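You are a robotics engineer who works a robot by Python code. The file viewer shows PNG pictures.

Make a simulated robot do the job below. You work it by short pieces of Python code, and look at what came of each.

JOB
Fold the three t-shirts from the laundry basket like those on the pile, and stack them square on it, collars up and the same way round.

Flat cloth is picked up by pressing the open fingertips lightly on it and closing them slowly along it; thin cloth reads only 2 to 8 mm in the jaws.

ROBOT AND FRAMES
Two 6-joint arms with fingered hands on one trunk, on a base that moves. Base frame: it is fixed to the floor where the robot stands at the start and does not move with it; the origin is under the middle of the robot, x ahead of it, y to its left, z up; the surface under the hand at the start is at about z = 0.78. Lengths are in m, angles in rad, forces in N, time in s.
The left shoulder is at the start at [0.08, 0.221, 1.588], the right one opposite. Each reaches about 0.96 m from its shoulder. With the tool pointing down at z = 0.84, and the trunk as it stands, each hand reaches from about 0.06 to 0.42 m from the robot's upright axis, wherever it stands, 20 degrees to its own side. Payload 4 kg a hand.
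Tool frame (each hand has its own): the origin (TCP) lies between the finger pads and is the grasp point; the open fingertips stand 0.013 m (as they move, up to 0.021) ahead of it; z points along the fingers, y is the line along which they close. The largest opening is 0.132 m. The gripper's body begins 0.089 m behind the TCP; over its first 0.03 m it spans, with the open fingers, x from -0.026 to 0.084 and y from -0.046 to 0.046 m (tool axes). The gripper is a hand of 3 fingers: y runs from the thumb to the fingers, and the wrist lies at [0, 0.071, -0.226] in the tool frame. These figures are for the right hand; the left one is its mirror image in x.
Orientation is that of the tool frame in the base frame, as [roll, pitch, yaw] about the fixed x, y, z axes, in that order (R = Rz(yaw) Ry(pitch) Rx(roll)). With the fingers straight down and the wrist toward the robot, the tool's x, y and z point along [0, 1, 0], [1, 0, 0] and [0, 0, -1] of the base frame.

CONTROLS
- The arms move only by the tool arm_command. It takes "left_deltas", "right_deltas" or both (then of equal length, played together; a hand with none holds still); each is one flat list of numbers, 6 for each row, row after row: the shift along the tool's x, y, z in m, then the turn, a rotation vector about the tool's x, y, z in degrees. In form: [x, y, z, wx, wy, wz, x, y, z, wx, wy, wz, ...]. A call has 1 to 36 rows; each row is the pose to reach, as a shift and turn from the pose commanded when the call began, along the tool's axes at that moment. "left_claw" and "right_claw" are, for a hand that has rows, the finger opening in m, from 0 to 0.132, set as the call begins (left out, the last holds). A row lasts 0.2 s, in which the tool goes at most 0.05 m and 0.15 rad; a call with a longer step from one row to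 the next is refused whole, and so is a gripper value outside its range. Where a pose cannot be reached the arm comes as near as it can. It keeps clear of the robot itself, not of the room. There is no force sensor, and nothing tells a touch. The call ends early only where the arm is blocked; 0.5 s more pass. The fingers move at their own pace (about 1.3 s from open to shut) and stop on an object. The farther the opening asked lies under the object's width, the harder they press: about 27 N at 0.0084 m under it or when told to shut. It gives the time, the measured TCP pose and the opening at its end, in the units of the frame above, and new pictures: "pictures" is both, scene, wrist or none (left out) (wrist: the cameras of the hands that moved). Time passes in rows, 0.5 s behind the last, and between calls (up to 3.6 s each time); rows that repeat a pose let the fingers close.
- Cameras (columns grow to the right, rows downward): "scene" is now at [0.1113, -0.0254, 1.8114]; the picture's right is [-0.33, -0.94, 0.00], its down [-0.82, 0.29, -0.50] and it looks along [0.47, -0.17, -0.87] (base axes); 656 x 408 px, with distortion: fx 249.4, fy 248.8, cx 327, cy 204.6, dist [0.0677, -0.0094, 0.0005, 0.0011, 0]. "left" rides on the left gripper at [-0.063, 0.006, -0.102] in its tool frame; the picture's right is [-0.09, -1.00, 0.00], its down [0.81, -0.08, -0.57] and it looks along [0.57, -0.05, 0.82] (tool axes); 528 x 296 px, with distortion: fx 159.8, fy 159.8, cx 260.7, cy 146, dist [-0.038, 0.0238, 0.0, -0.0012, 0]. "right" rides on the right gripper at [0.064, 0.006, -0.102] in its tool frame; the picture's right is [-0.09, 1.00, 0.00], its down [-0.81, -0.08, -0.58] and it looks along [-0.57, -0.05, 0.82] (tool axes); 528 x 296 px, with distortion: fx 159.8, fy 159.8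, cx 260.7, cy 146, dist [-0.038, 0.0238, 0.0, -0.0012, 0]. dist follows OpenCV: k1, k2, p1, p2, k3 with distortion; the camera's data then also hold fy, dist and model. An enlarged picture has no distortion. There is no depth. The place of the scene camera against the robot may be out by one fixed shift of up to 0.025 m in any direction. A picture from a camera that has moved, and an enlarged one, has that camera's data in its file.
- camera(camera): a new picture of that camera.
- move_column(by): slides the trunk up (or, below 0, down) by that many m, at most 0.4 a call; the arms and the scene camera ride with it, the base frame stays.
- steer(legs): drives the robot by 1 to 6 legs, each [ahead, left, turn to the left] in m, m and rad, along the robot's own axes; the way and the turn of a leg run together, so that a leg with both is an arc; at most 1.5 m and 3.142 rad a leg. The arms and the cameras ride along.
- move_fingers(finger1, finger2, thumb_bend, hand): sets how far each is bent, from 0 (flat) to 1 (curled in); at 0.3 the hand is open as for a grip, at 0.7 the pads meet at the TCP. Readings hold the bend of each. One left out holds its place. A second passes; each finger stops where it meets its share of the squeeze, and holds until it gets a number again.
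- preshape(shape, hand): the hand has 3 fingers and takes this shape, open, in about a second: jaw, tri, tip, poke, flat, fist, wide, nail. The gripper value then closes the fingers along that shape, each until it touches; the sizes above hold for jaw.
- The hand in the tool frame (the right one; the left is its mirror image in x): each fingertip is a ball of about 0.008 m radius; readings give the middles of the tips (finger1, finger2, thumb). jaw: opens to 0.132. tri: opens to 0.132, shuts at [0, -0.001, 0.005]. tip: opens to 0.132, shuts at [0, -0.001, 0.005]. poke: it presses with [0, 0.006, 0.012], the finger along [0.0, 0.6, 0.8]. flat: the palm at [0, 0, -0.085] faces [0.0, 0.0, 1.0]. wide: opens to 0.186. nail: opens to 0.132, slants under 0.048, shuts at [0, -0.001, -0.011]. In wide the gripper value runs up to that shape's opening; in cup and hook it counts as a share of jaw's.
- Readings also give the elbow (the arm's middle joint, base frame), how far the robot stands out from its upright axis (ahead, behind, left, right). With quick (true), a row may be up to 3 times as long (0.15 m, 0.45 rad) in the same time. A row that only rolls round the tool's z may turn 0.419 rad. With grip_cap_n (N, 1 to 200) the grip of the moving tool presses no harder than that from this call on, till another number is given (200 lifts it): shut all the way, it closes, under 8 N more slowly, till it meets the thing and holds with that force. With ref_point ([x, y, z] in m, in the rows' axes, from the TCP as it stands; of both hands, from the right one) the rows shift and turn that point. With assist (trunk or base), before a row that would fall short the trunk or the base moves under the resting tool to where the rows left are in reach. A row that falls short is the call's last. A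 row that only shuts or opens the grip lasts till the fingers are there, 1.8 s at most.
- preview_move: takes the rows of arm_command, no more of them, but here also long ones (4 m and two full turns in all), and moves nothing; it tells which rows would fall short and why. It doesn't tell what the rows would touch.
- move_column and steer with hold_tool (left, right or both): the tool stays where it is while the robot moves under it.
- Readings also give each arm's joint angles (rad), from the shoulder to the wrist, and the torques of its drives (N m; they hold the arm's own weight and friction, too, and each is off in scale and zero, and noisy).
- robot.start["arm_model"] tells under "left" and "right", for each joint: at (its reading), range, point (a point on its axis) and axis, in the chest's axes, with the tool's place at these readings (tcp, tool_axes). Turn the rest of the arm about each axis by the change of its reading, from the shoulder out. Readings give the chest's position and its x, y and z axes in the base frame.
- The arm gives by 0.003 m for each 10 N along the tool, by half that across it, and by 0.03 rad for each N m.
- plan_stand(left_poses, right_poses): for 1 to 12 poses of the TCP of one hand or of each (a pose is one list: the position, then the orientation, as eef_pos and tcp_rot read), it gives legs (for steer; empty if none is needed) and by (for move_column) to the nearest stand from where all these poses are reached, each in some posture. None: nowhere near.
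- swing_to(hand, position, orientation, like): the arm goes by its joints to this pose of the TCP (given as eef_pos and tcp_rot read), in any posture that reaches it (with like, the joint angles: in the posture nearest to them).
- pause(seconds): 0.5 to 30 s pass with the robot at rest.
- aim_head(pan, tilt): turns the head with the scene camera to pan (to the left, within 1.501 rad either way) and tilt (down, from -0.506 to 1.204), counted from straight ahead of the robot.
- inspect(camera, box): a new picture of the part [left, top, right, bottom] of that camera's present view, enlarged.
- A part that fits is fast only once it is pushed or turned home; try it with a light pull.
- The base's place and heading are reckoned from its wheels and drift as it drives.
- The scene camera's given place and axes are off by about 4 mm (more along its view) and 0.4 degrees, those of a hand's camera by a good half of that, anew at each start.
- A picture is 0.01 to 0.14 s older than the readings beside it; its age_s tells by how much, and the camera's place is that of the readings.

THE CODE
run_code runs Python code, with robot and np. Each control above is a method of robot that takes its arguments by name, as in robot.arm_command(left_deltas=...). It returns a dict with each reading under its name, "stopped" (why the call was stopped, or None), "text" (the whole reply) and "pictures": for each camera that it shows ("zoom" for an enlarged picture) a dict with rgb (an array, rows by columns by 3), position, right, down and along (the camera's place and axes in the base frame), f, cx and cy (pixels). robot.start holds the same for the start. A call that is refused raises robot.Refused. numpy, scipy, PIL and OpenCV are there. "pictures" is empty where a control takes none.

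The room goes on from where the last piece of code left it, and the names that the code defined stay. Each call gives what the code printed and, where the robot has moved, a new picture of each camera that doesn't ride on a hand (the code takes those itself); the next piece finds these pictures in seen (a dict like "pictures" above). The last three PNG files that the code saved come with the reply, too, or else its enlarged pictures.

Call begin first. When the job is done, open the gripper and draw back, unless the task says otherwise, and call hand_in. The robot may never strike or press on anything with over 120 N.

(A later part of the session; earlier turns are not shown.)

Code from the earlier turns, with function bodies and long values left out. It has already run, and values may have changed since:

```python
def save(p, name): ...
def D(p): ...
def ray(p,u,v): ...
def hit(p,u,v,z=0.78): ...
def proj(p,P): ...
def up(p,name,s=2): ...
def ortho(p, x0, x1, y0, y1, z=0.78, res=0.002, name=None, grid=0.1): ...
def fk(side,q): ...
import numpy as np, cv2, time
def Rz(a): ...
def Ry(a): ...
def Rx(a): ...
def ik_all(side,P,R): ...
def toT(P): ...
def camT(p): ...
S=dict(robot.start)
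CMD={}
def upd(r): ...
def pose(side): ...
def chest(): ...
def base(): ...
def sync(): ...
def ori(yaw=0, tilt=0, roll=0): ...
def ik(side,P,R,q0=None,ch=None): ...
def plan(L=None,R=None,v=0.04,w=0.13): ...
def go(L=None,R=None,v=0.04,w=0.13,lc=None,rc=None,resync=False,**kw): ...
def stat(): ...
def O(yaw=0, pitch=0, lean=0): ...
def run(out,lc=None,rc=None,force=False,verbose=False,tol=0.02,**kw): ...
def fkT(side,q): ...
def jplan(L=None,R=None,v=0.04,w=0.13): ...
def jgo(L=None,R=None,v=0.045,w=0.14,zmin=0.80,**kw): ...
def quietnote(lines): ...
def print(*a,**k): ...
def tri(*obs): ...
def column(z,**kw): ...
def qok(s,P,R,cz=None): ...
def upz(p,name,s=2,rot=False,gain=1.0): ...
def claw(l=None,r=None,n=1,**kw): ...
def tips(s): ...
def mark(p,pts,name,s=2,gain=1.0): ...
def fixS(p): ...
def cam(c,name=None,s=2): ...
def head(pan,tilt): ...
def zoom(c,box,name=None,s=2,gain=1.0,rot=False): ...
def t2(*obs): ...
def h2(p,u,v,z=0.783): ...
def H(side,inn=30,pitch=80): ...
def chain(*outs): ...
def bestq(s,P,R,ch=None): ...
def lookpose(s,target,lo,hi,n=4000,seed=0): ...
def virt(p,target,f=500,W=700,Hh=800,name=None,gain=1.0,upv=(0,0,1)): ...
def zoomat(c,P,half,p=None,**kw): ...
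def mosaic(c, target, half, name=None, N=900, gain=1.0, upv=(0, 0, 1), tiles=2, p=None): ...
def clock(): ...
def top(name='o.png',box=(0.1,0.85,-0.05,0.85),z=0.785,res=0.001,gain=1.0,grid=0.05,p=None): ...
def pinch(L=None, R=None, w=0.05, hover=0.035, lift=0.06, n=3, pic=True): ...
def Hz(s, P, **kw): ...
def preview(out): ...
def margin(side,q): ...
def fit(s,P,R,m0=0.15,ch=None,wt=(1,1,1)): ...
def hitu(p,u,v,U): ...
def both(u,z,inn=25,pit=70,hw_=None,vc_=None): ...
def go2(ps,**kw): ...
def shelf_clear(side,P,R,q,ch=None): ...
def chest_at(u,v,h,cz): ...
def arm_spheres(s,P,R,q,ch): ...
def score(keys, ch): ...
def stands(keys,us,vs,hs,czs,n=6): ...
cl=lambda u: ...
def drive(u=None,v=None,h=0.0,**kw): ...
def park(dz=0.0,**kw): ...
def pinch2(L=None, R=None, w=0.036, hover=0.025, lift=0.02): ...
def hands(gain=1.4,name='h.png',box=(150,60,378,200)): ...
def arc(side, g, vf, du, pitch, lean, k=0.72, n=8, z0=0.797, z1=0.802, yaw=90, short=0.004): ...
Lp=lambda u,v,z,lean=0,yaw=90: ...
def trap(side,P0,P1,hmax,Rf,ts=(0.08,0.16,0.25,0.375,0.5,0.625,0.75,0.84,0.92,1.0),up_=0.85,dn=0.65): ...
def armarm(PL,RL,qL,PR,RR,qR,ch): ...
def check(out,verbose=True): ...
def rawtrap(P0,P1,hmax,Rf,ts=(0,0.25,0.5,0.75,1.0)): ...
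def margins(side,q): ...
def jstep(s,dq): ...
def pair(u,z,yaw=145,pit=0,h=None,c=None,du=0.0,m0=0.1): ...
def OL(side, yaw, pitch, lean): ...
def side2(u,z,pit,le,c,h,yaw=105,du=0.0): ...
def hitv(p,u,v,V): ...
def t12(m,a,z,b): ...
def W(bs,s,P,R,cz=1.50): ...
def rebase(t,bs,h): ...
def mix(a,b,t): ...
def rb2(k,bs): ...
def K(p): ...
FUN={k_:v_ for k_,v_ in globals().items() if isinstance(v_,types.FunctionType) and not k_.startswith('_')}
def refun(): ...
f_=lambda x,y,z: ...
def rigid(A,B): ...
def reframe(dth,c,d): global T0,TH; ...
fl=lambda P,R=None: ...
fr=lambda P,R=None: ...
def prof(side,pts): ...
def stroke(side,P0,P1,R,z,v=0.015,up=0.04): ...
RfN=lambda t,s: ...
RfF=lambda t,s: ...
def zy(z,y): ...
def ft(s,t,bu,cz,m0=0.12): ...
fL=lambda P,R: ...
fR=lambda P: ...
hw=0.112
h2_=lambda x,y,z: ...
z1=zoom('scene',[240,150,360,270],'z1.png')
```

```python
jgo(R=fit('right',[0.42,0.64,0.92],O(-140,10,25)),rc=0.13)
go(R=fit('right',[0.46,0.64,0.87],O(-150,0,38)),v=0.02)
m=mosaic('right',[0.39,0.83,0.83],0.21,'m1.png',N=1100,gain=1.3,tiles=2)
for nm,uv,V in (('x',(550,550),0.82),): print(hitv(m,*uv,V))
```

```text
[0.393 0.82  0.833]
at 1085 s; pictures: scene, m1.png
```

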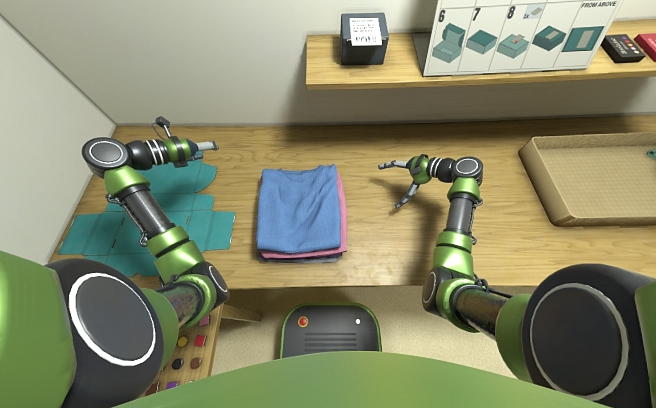

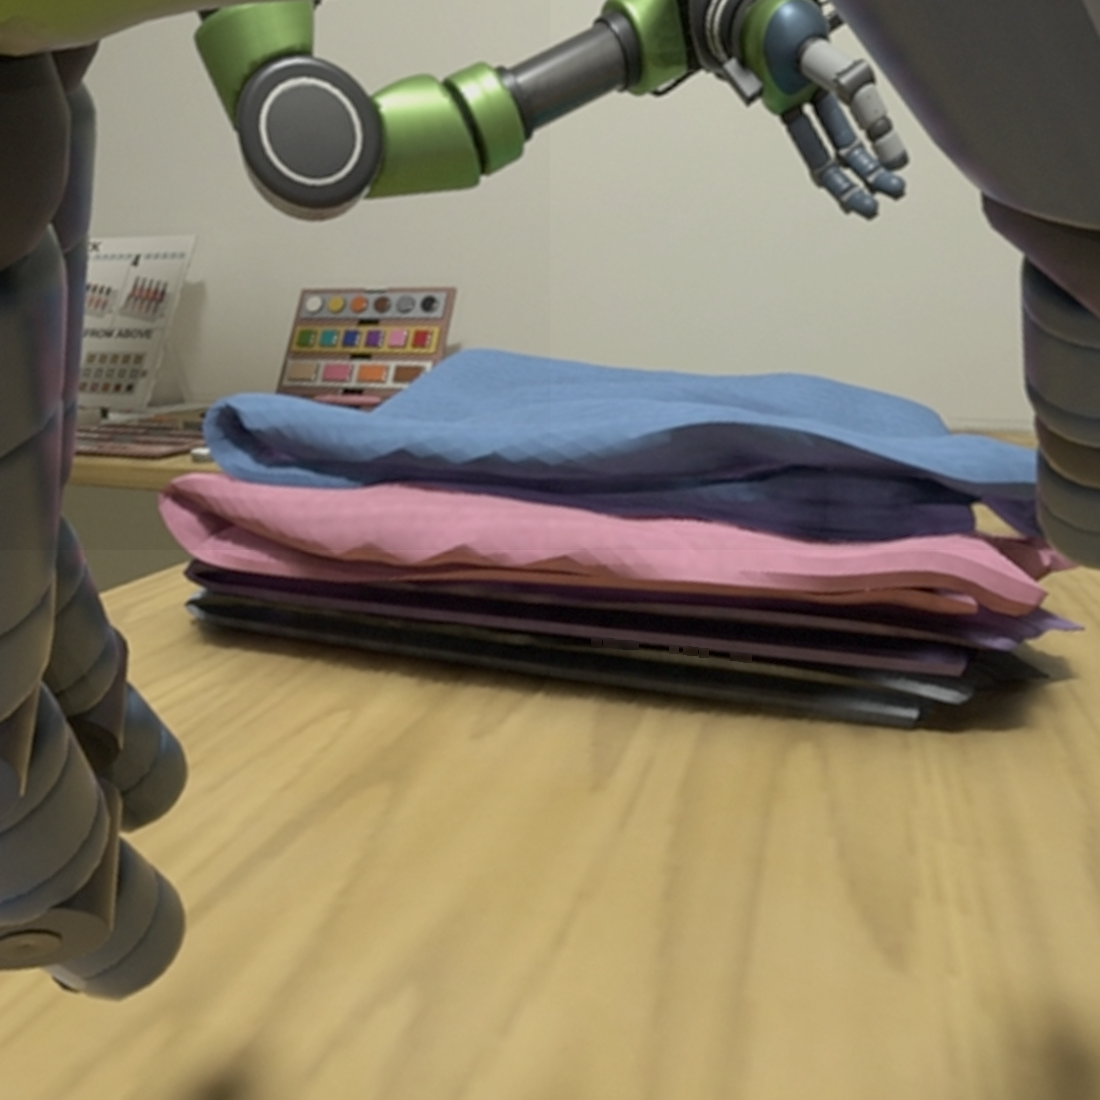

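```python
for nm,uv,V in (('blue loop top',(240,395),0.825),('blue grip bulge',(720,423),0.83),('pink loop top',(200,475),0.80),('blue left hump',(480,349),1.06),('purple',(200,563),0.815)): print(nm,hitv(m,*uv,V))
go(R=fit('right',[0.42,0.68,0.96],O(-120,20,10)),v=0.045,rc=0.02)
drive(-0.16,0.85,0)
def pat(pts,z,zup,yaw=115,pit=3,hold=2):
    for (pl_,pr_) in pts:
        f=lambda s,p,zz:fit(s,[p[0],p[1],zz],O(yaw if s=='left' else -yaw,pit),m0=0.08)
        go(L=[f('left',pl_,zup),f('left',pl_,z+0.012),f('left',pl_,z)]+[None]*hold,R=[f('right',pr_,zup),f('right',pr_,z+0.012),f('right',pr_,z)]+[None]*hold,v=[0.04,0.02,0.006]+[0.01]*hold)
        print(pl_,[round(pose(s)[0][2]-z,4) for s in('left','right')])
        go(L=f('left',pl_,zup),R=f('right',pr_,zup),v=0.03)
FUN['pat']=pat
jgo(L=fit('left',[0.30,1.07,0.95],O(115,5)),R=fit('right',[0.30,0.83,0.95],O(-115,5)),lc=0.02,rc=0.02)
pat([((0.262,1.060),(0.266,0.840)),((0.47,1.072),(0.475,0.845))],0.860,0.915)
```

```text
blue loop top [0.259 0.825 0.886]
blue grip bulge [0.452 0.83  0.88 ]
pink loop top [0.257 0.8   0.857]
blue left hump [0.266 1.06  0.898]
purple [0.239 0.815 0.816]
(0.262, 1.06) [np.float64(-0.0003), np.float64(-0.0003)]
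(0.47, 1.072) [np.float64(-0.0001), np.float64(-0.0012)]
at 1099 s; pictures: scene
```

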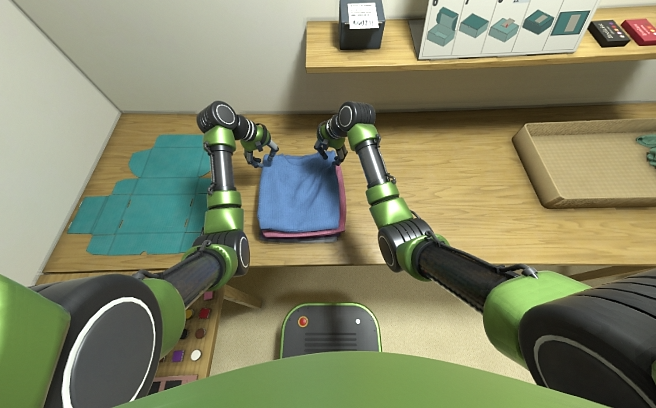

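```python
pat([((0.47,1.072),(0.46,0.843)),((0.255,1.062),(0.260,0.838))],0.849,0.915)
go(L=fit('left',[0.33,1.22,1.0],O(110,25)),R=fit('right',[0.40,0.66,0.95],O(-135,10,20)),v=0.045)
go(R=fit('right',[0.44,0.64,0.87],O(-150,0,38)),v=0.03,rc=0.13)
m=mosaic('right',[0.39,0.83,0.83],0.21,'m1.png',N=1100,gain=1.3,tiles=2)
```

```text
(0.47, 1.072) [np.float64(0.0019), np.float64(0.0026)]
(0.255, 1.062) [np.float64(0.0035), np.float64(0.0031)]
at 1111 s; pictures: scene, m1.png
```

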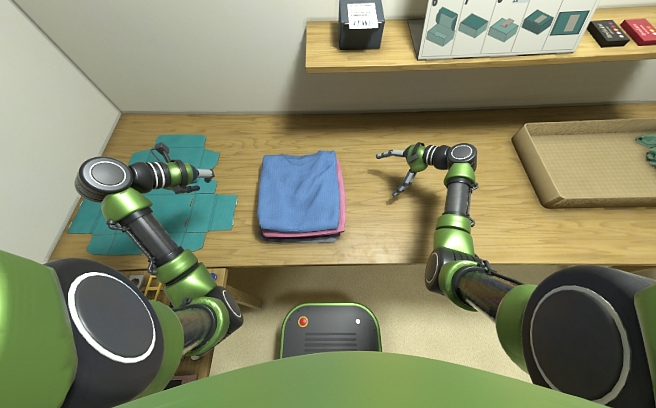

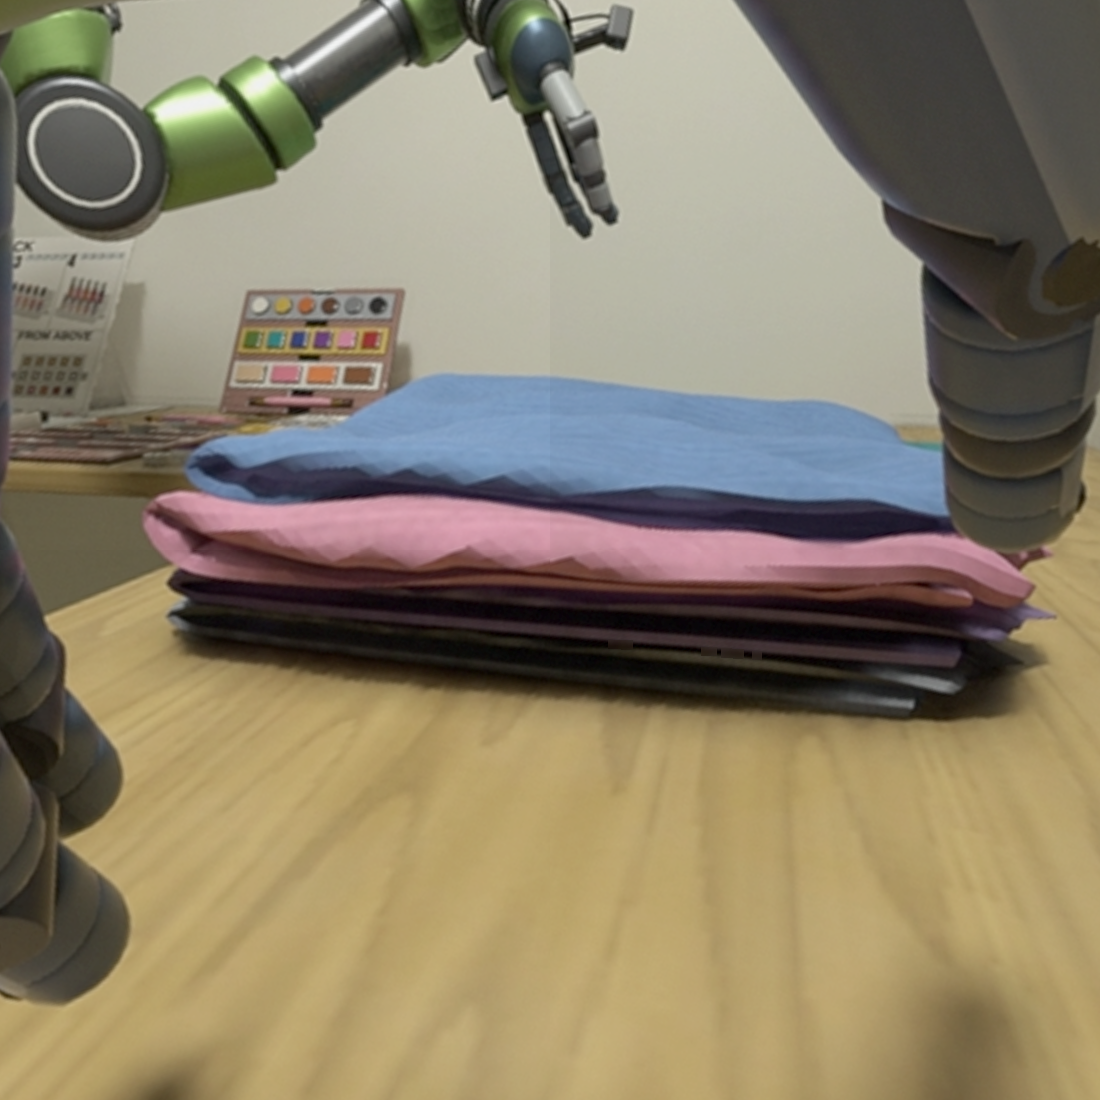

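```python
go(R=fit('right',[0.40,0.68,0.96],O(-120,15,10)),v=0.045,rc=0.02)
go(L=fit('left',[0.34,1.08,0.93],O(115,5)),R=fit('right',[0.34,0.83,0.93],O(-115,5)),v=0.045)
pat([((0.33,1.068),(0.34,0.838)),((0.40,1.070),(0.40,0.838))],0.853,0.905)
pat([((0.29,1.03),(0.29,0.875))],0.856,0.905,yaw=105)
go(L=fit('left',[0.30,1.27,1.02],O(105,35)),R=fit('right',[0.32,0.58,1.02],O(-105,35)),v=0.045)
zt=top(gain=1.0,box=(0.15,0.68,0.72,1.18),z=0.85,res=0.0006); clock()
```

```text
(0.33, 1.068) [np.float64(0.0002), np.float64(0.0012)]
(0.4, 1.07) [np.float64(0.0002), np.float64(0.0005)]
(0.29, 1.03) [np.float64(0.0001), np.float64(-0.0011)]
wall 9305 sim 1126.2 08:23
at 1126 s; pictures: scene, o.png
```

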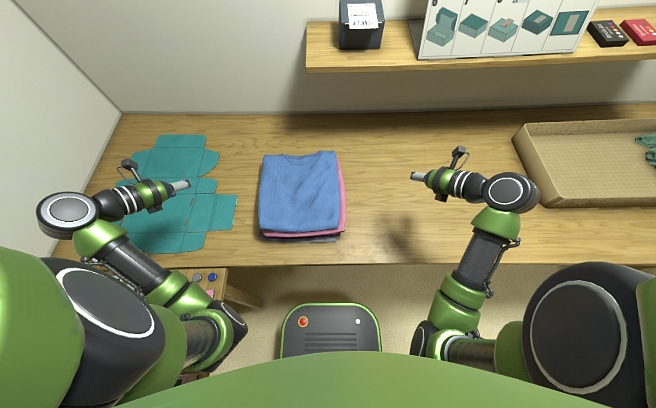

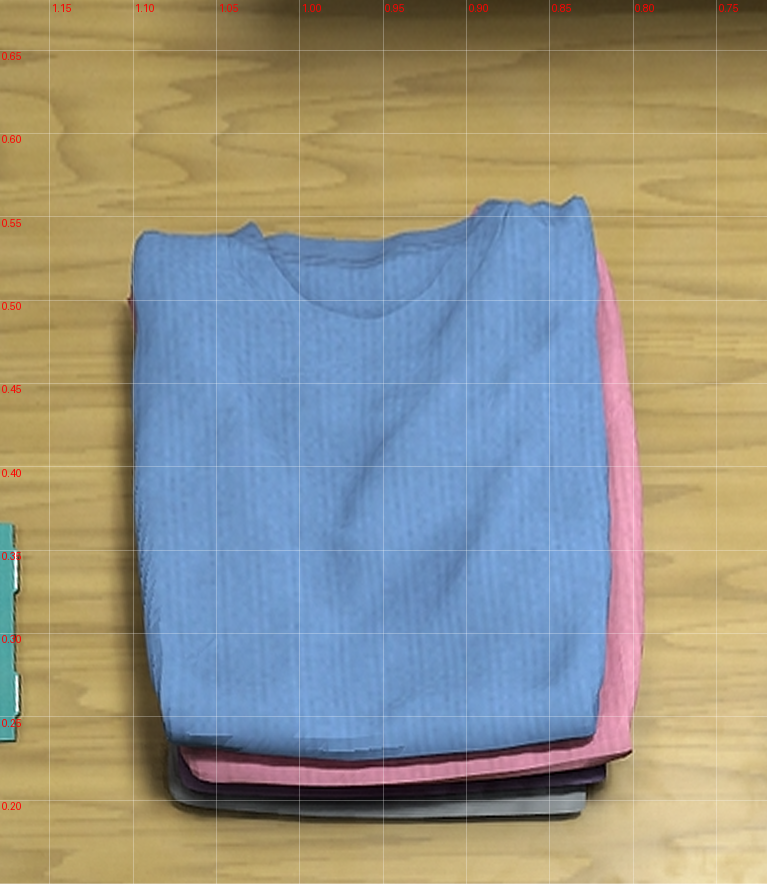

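```python
PILEZ=0.885
drive(-0.16,0.45,0); column(1.50); park(); drive(-0.03,-0.10,0); stat()
p=head(-0.3,1.1)
zb=zoomat('scene',[0.52,-0.43,0.84],0.17,p=p,name='z2.png',gain=1.3)
jgo(R=fit('right',[0.47,-0.42,1.05],O(-100,35)),rc=0.13)
pr=cam('right'); za=zoomat('right',[0.52,-0.43,0.84],0.16,p=pr,name='z1.png',gain=1.3);
```

```text
left [0.3645 0.3846 1.0829] err [0. 0. 0.] ang 0.0 w 0.0214 q [ 1.19 -0.13  0.    2.07  1.14 -1.88  0.58]
right [ 0.3596 -0.6156  1.0787] err [0. 0. 0.] ang 0.0 w 0.0197 q [ 1.19 -0.12  0.    2.06  1.14 -1.89  0.58]
base [-0.038 -0.108 -0.002] chest z 1.5006 t 1136.6
at 1140 s; pictures: scene, z2.png, z1.png
```

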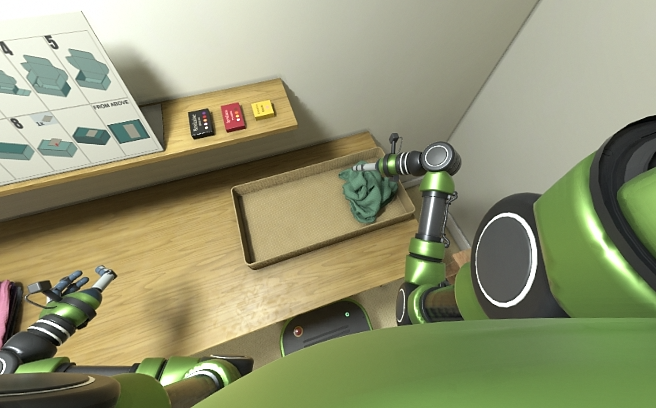

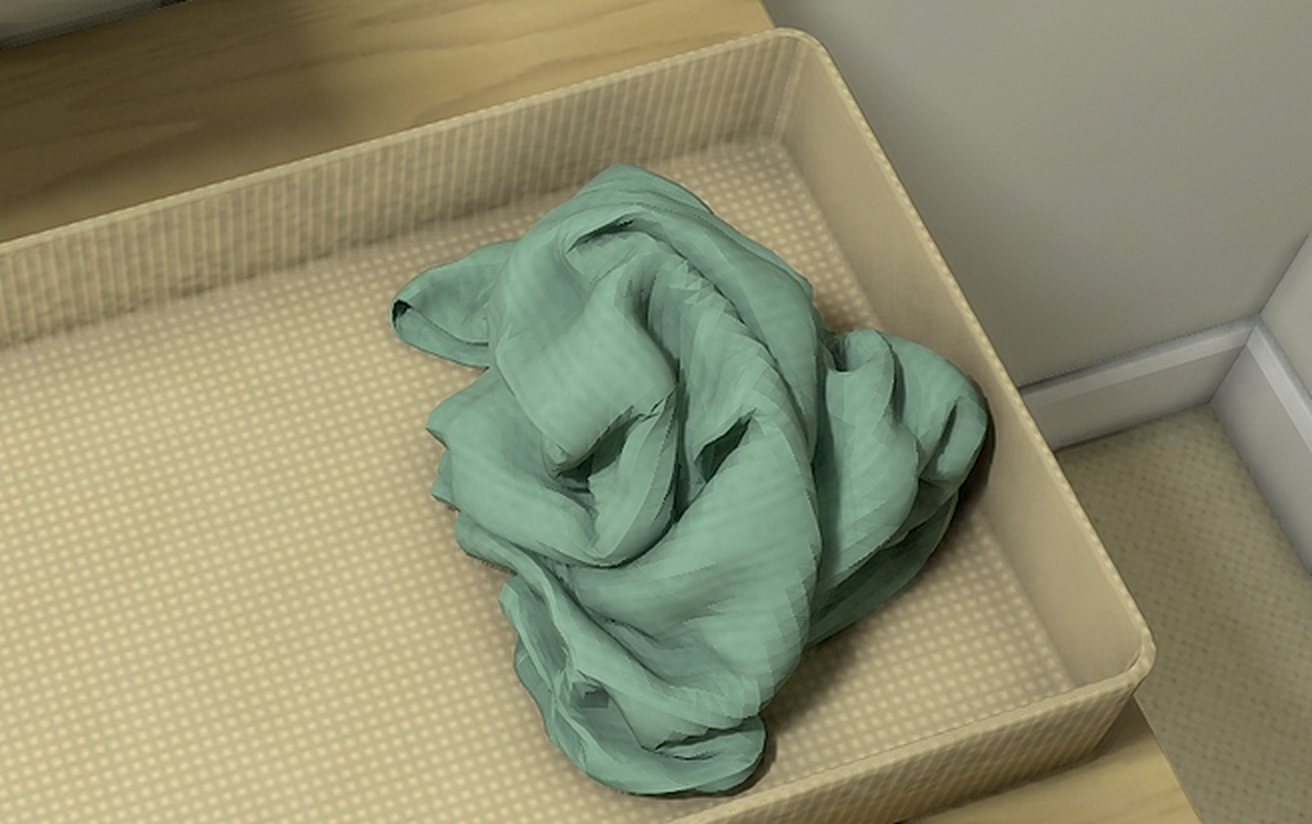

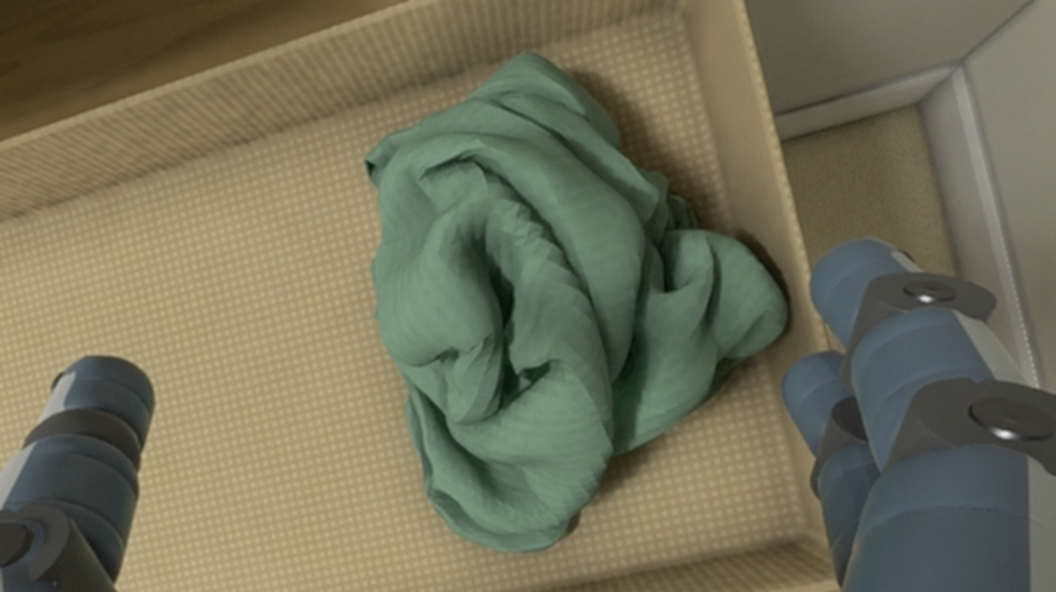

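```python
Tp=t2((za,368,163),(zb,396,312)); print(Tp)
for a,b_ in (((525,53),(622,165)),((785,310),(987,420)),((535,550),(700,793)),((505,205),(680,262)),((490,340),(668,402))): print(t2((za,*a),(zb,*b_)))
go(R=fit('right',[0.50,-0.30,0.95],O(-110,25,-10)),v=0.04)
pr=cam('right'); za=zoomat('right',Tp[0],0.08,p=pr,name='z1.png',gain=1.4); zb2=zoomat('scene',Tp[0],0.06,name='z2.png',gain=1.3)
```

```text
(array([ 0.6322, -0.3518,  0.7962]), [0.0032, 0.0032])
(array([ 0.6428, -0.4563,  0.8455]), [0.0023, 0.0023])
(array([ 0.4851, -0.56  ,  0.8267]), [0.0009, 0.0009])
(array([ 0.3779, -0.399 ,  0.786 ]), [0.0025, 0.0025])
(array([ 0.543 , -0.431 ,  0.9201]), [0.0025, 0.0025])
(array([ 0.495 , -0.4112,  0.8995]), [0.001, 0.001])
at 1142 s; pictures: scene, z1.png, z2.png
```

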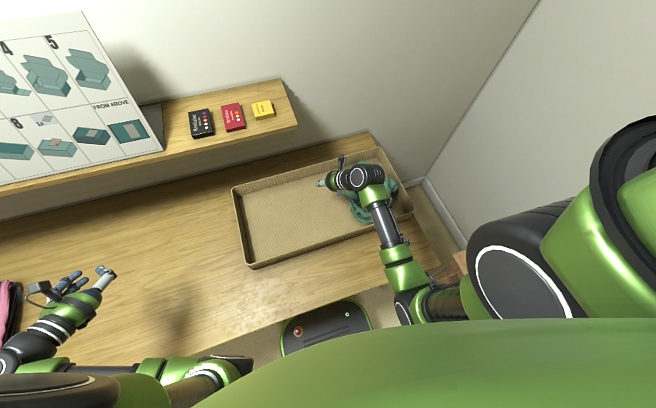

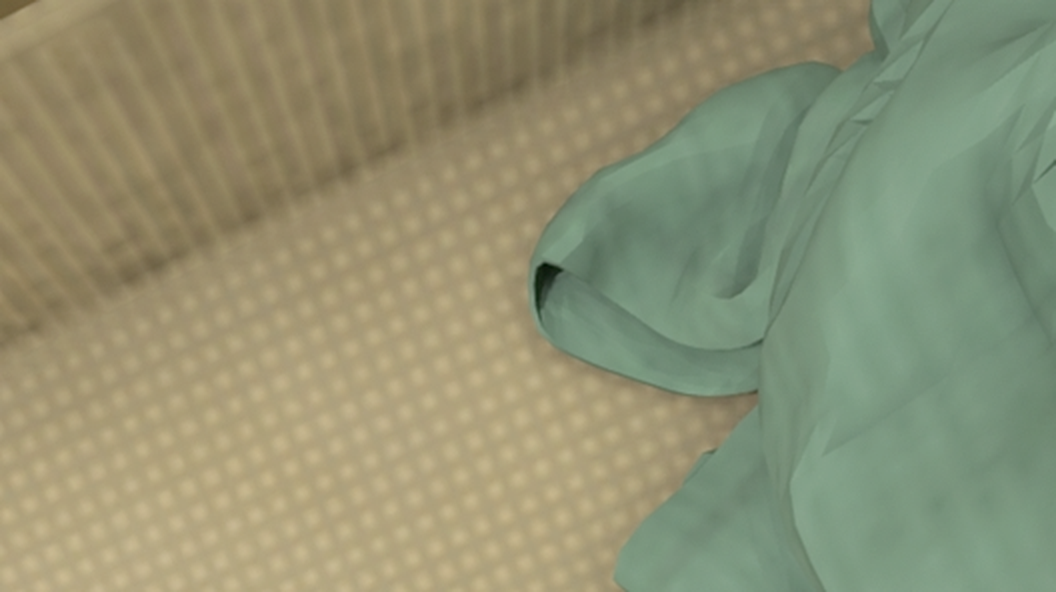

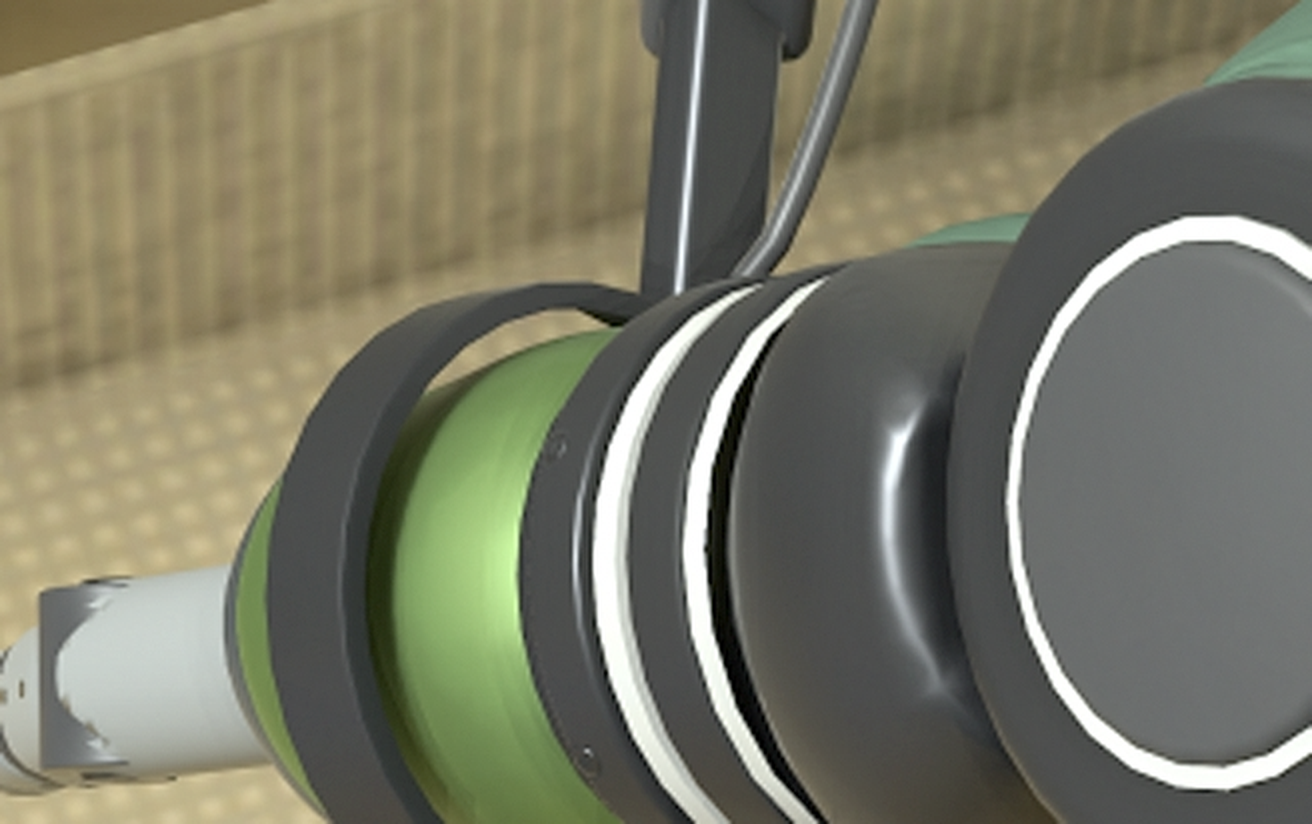

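```python
print([hit(za,x/2,y/2,0.795).round(3) for x,y in ((535,290),(600,172),(700,395),(820,63),(765,340))],hit(za,200/2,245/2,0.785).round(3))
g=np.array([0.630,-0.372,0.7995]); Rg=O(-90,14,-14)
drive(0.02,-0.12,0); column(1.46)
go(R=[fit('right',[0.60,-0.33,0.90],Rg),(g+[0,0.02,0.055],Rg)],v=0.03,rc=0.04,verbose=True)
pr=cam('right'); mark(pr,[[*g[:2],0.79],Tp[0]],'r.png',gain=1.4)
```

```text
[array([ 0.633, -0.353,  0.795]), array([ 0.65 , -0.376,  0.795]), array([ 0.598, -0.379,  0.795]), array([ 0.651, -0.428,  0.795]), array([ 0.603, -0.397,  0.795])] [ 0.678 -0.286  0.785]
  right: n=6 margin 0.45 (j5, row 3) shelf 0.062 (row 3) jump 0.13 
  arm-arm 0.270 row 0
at 1147 s; pictures: scene, r.png
```

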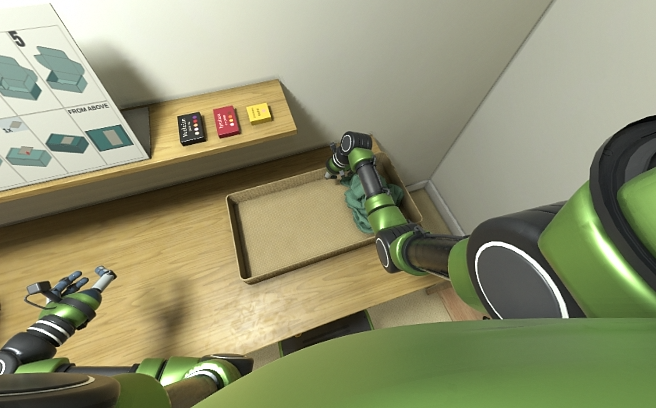

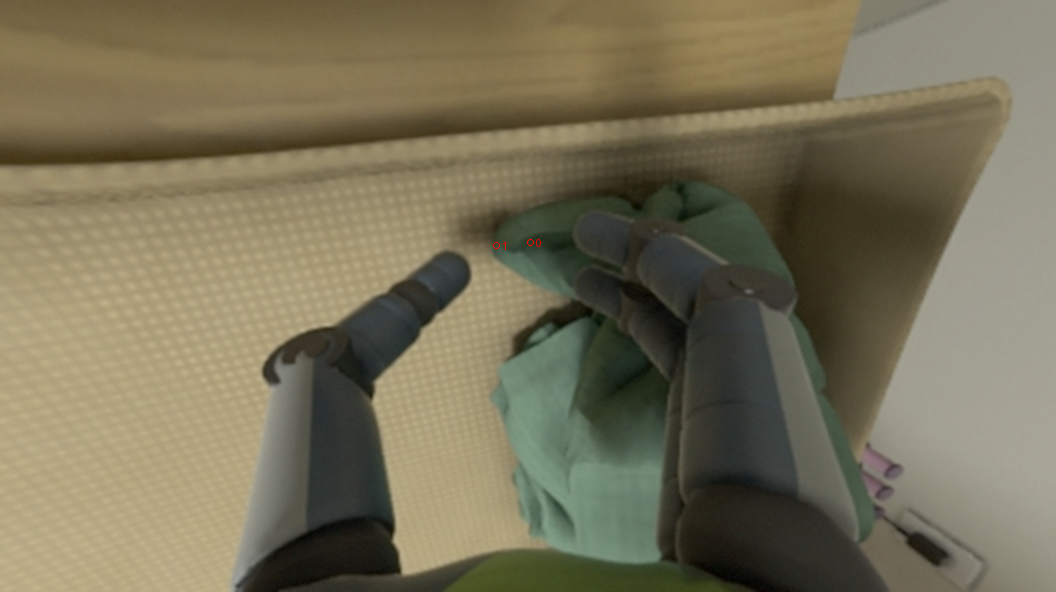

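```python
g=np.array([0.629,-0.374,0.8005])
pinch2(R=(g,Rg,(0,1)),w=0.04,hover=0.03,lift=0.0)
go(R=[(g+[-0.005,0.01,0.03],Rg),(g+[-0.02,0.03,0.08],Rg)],v=0.015); print(S['right_width'],S['right_bend'])
zr=zoom('right',[150,60,378,200],'r.png',gain=1.4)
```

```text
right down [-0.0006  0.0032  0.0055] 0.0384
right shut 0.0 [0.71, 0.71, 0.7]
0.0 [0.71, 0.73, 0.72]
at 1153 s; pictures: scene, r.png
```

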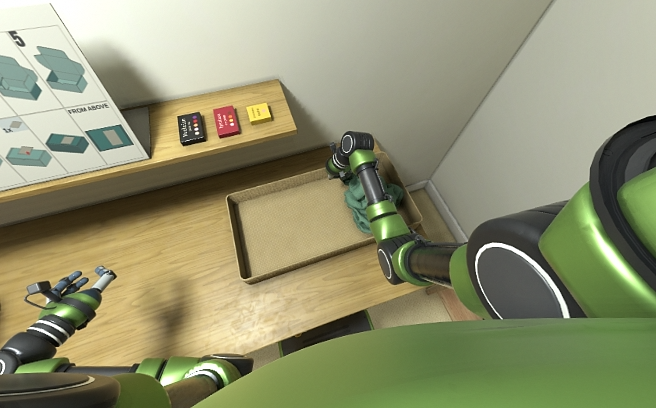

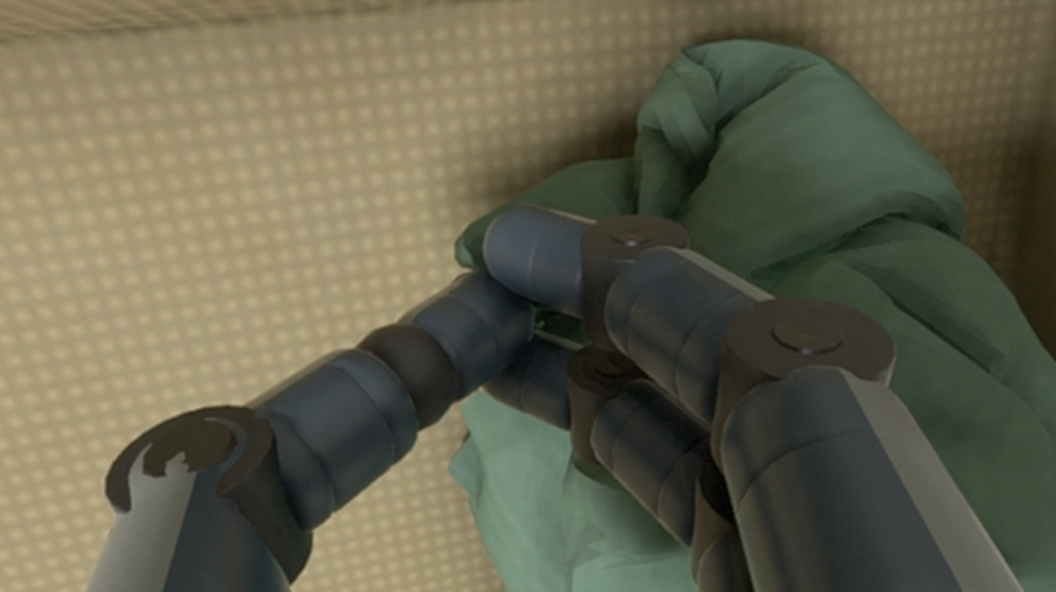

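```python
go(R=(g+[-0.01,0.05,0.07],Rg),rc=0.09,v=0.02); claw(r=0.09,n=3)
pr=cam('right'); za=zoomat('right',[0.625,-0.375,0.80],0.07,p=pr,name='z1.png',gain=1.5)
```

```text
at 1155 s; pictures: scene, z1.png
```

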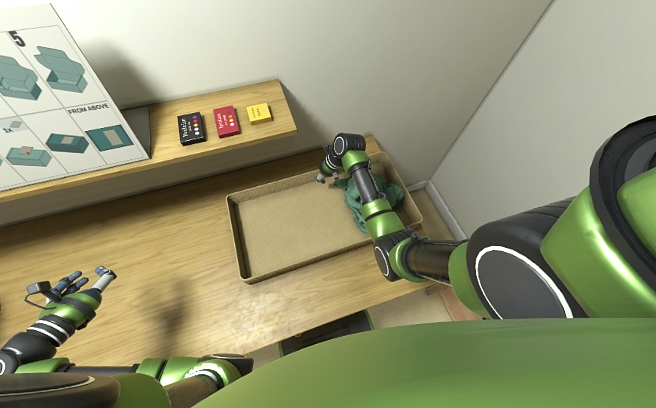

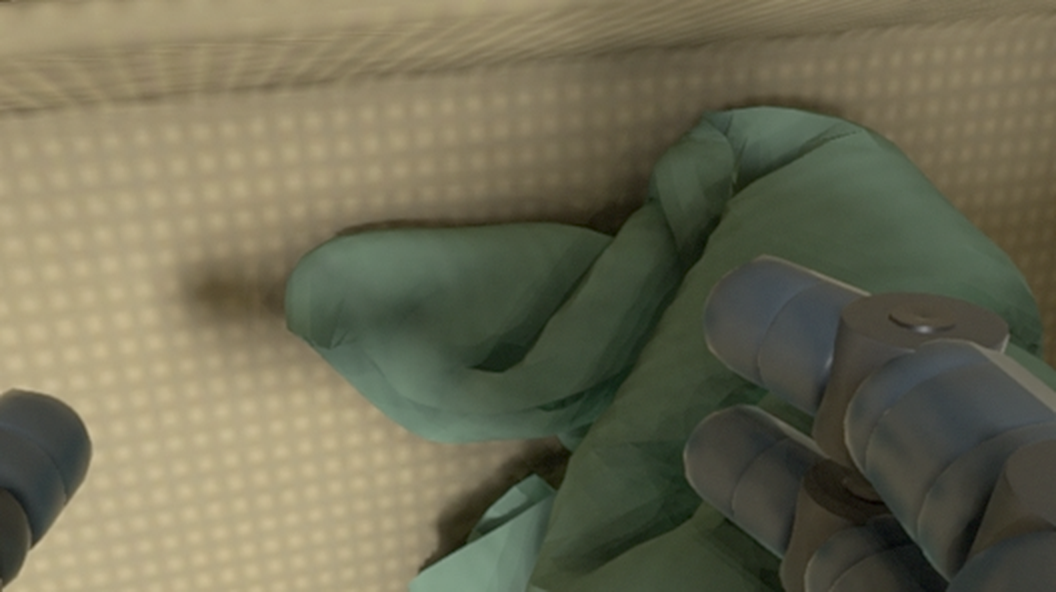

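```python
tip=hit(za,290/2,305/2,0.80); print(tip, hit(za,400/2,320/2,0.795))
g=np.array([tip[0]-0.001,tip[1]-0.023,0.8015]); Rg=O(-90,7,-1)
go(R=(g+[0,0.024,0.05],Rg),rc=0.044,v=0.02,verbose=True)
pinch2(R=(g,Rg,(0,1)),w=0.044,hover=0.03,lift=0.0)
go(R=[(g+[-0.005,0.005,0.03],Rg),(g+[-0.02,0.02,0.06],O(-90,12,0))],v=0.015); print(S['right_width'],S['right_bend'])
zr=zoom('right',[150,60,378,200],'r.png',gain=1.4)
```

```text
[ 0.63074088 -0.32052271  0.8       ] [ 0.62359211 -0.34569754  0.795     ]
  right: n=2 margin 0.50 (j5, row 1) shelf 0.069 (row 0) jump 0.14 
  arm-arm 0.301 row 0 
right down [-0.0005  0.0013  0.0018] 0.0445
right shut 0.0 [0.71, 0.7, 0.7]
0.0 [0.71, 0.71, 0.7]
at 1162 s; pictures: scene, r.png
```

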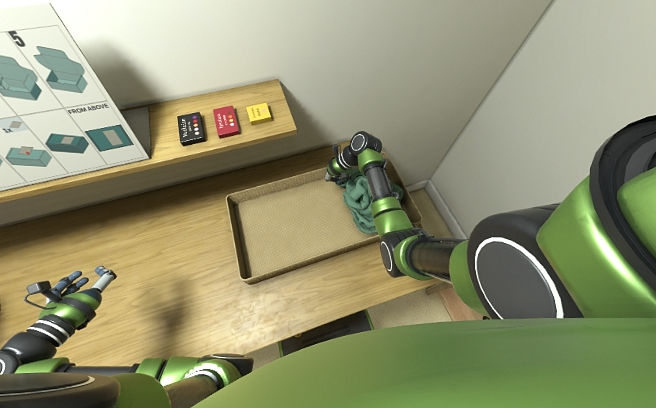

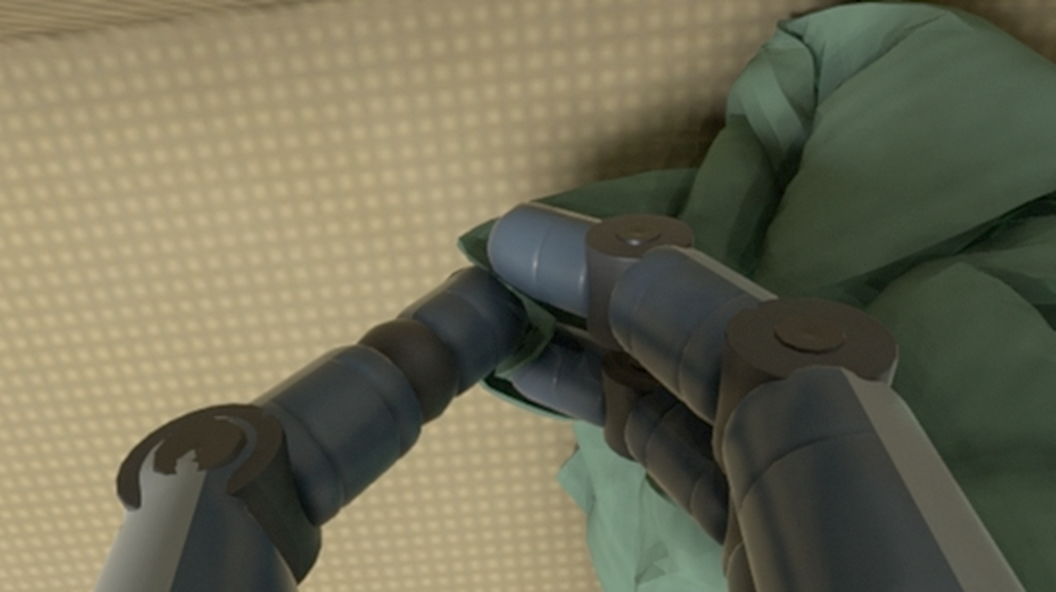

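```python
go(R=[fit('right',[0.56,-0.33,0.96],O(-95,25)),Hz('right',[0.50,-0.33,1.15]),Hz('right',[0.48,-0.32,1.35])],v=0.028,verbose=True); print(S['right_bend'])
p=head(-0.35,0.85); up(p,'s.png')
```

```text
right: n=20 margin 0.13 (j5, row 17) shelf 0.082 (row 2) jump 0.14 
  arm-arm 0.250 row 11 
[0.71, 0.71, 0.7]
at 1168 s; pictures: scene, s.png
```

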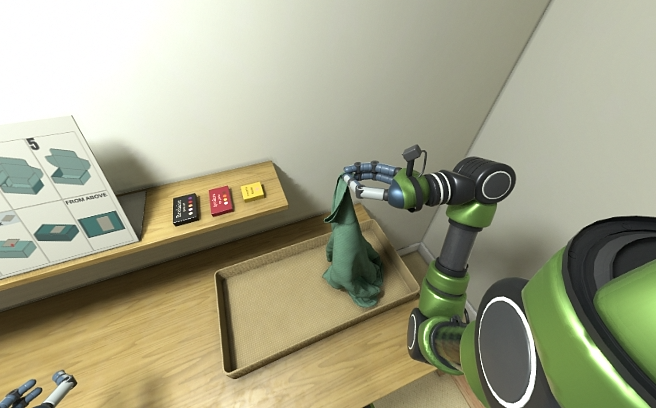

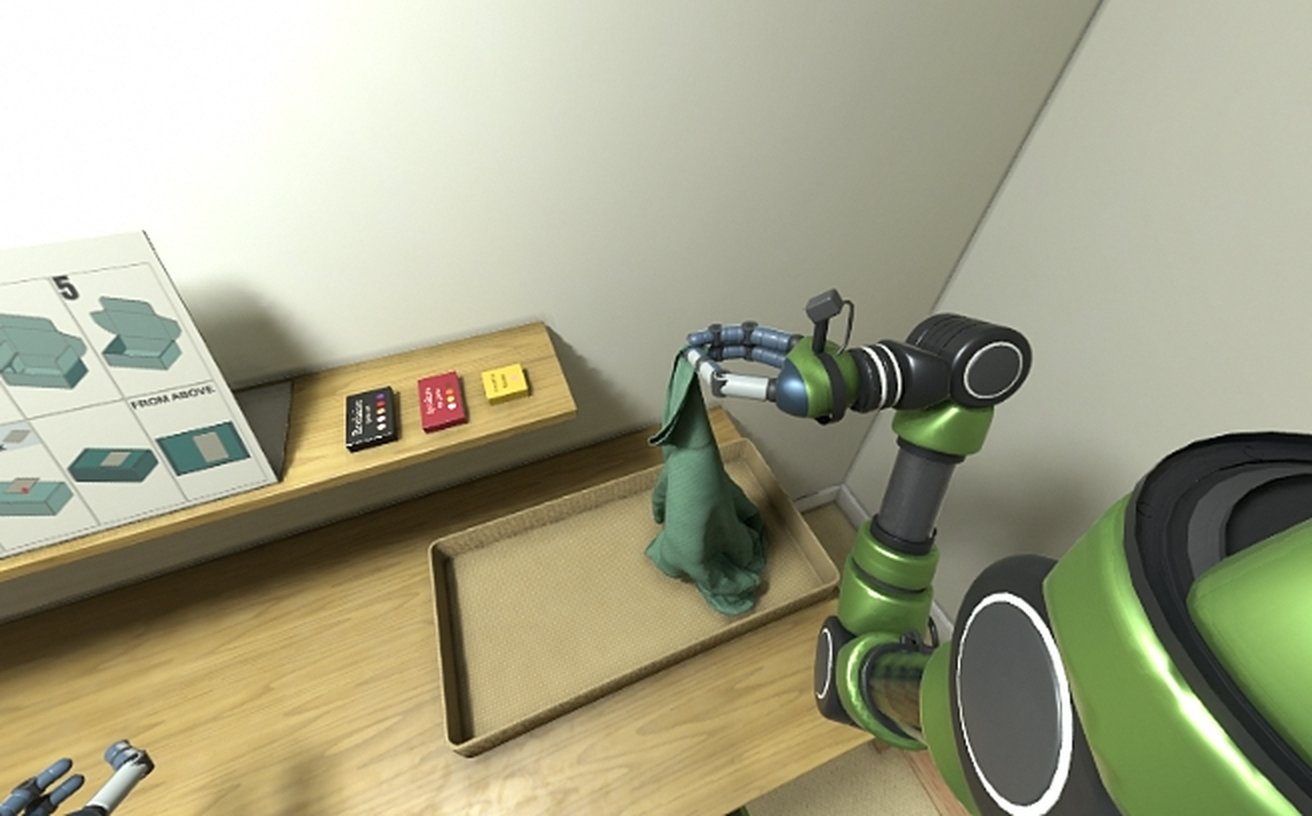

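```python
go(R=[fit('right',[0.47,-0.27,1.50],H('right',45,82)),fit('right',[0.46,-0.20,1.66],H('right',65,88))],v=0.04,verbose=True)
column(1.56); print(S['right_bend'])
p=head(-0.1,0.9); up(p,'s.png'); stat()
```

```text
right: n=9 margin 0.12 (j3, row 1) shelf 0.147 (row 4) jump 0.13 
  arm-arm 0.358 row 0 
[0.71, 0.71, 0.7]
left [0.42   0.3748 1.1424] err [-0.0002  0.0001  0.0005] ang 0.001 w 0.0214 q [ 1.19 -0.14  0.    2.08  1.14 -1.88  0.58]
right [ 0.4604 -0.1996  1.7596] err [0.0007 0.0003 0.0013] ang 0.0 w 0.0 q [ 0.27  1.1   0.    2.18  2.11 -1.52  1.72]
base [ 0.018 -0.118 -0.006] chest z 1.5613 t 1178.2
at 1178 s; pictures: scene, s.png
```

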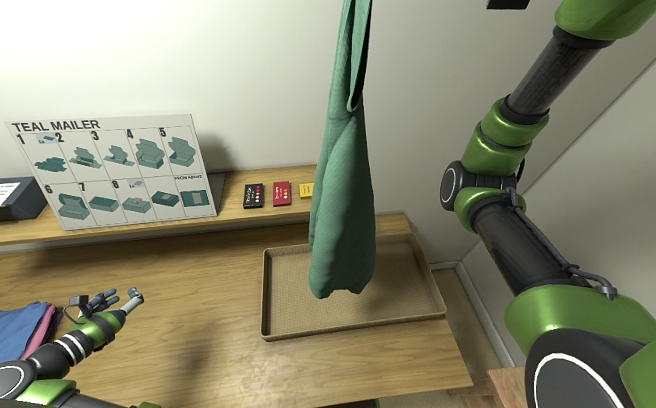

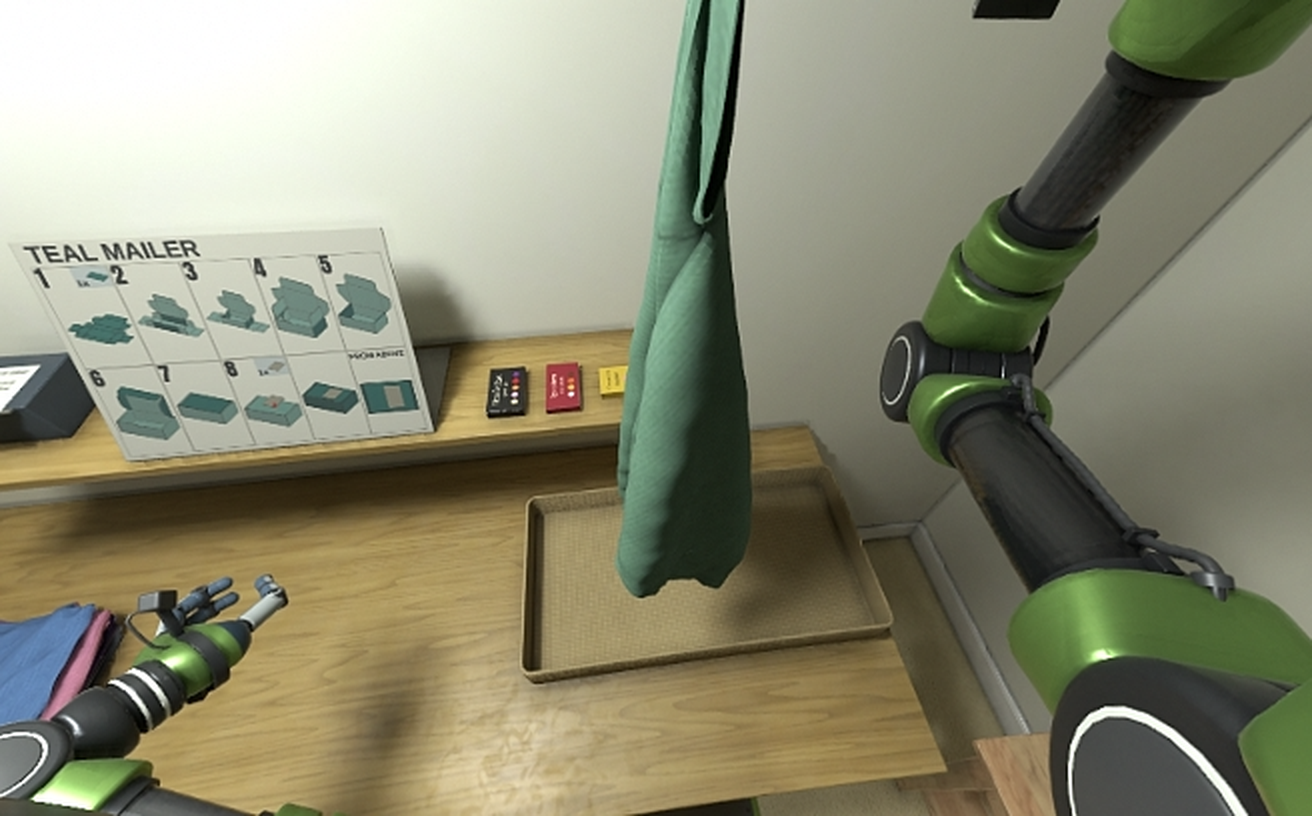

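```python
drive(-0.08,0.50,0); stat()
Lv=fit('left',[0.30,0.72,1.20],H('left',60,85)); jgo(L=Lv,lc=0.132,v=0.048,w=0.145)
p=head(0,0.85); up(p,'s.png')
pl=cam('left'); P=CMD['right'][0]
ml=mosaic('left',[P[0],P[1],1.30],0.42,'m1.png',gain=1.5,N=1100,tiles=3,p=pl)
```

```text
left [0.3205 1.0032 1.1424] err [0. 0. 0.] ang 0.0 w 0.0214 q [ 1.19 -0.14  0.    2.08  1.14 -1.89  0.58]
right [0.3607 0.429  1.759 ] err [0. 0. 0.] ang 0.0 w 0.0 q [ 0.27  1.1   0.    2.18  2.11 -1.52  1.72]
base [-0.082  0.507  0.   ] chest z 1.5595 t 1186.5
at 1195 s; pictures: scene, s.png, m1.png
```

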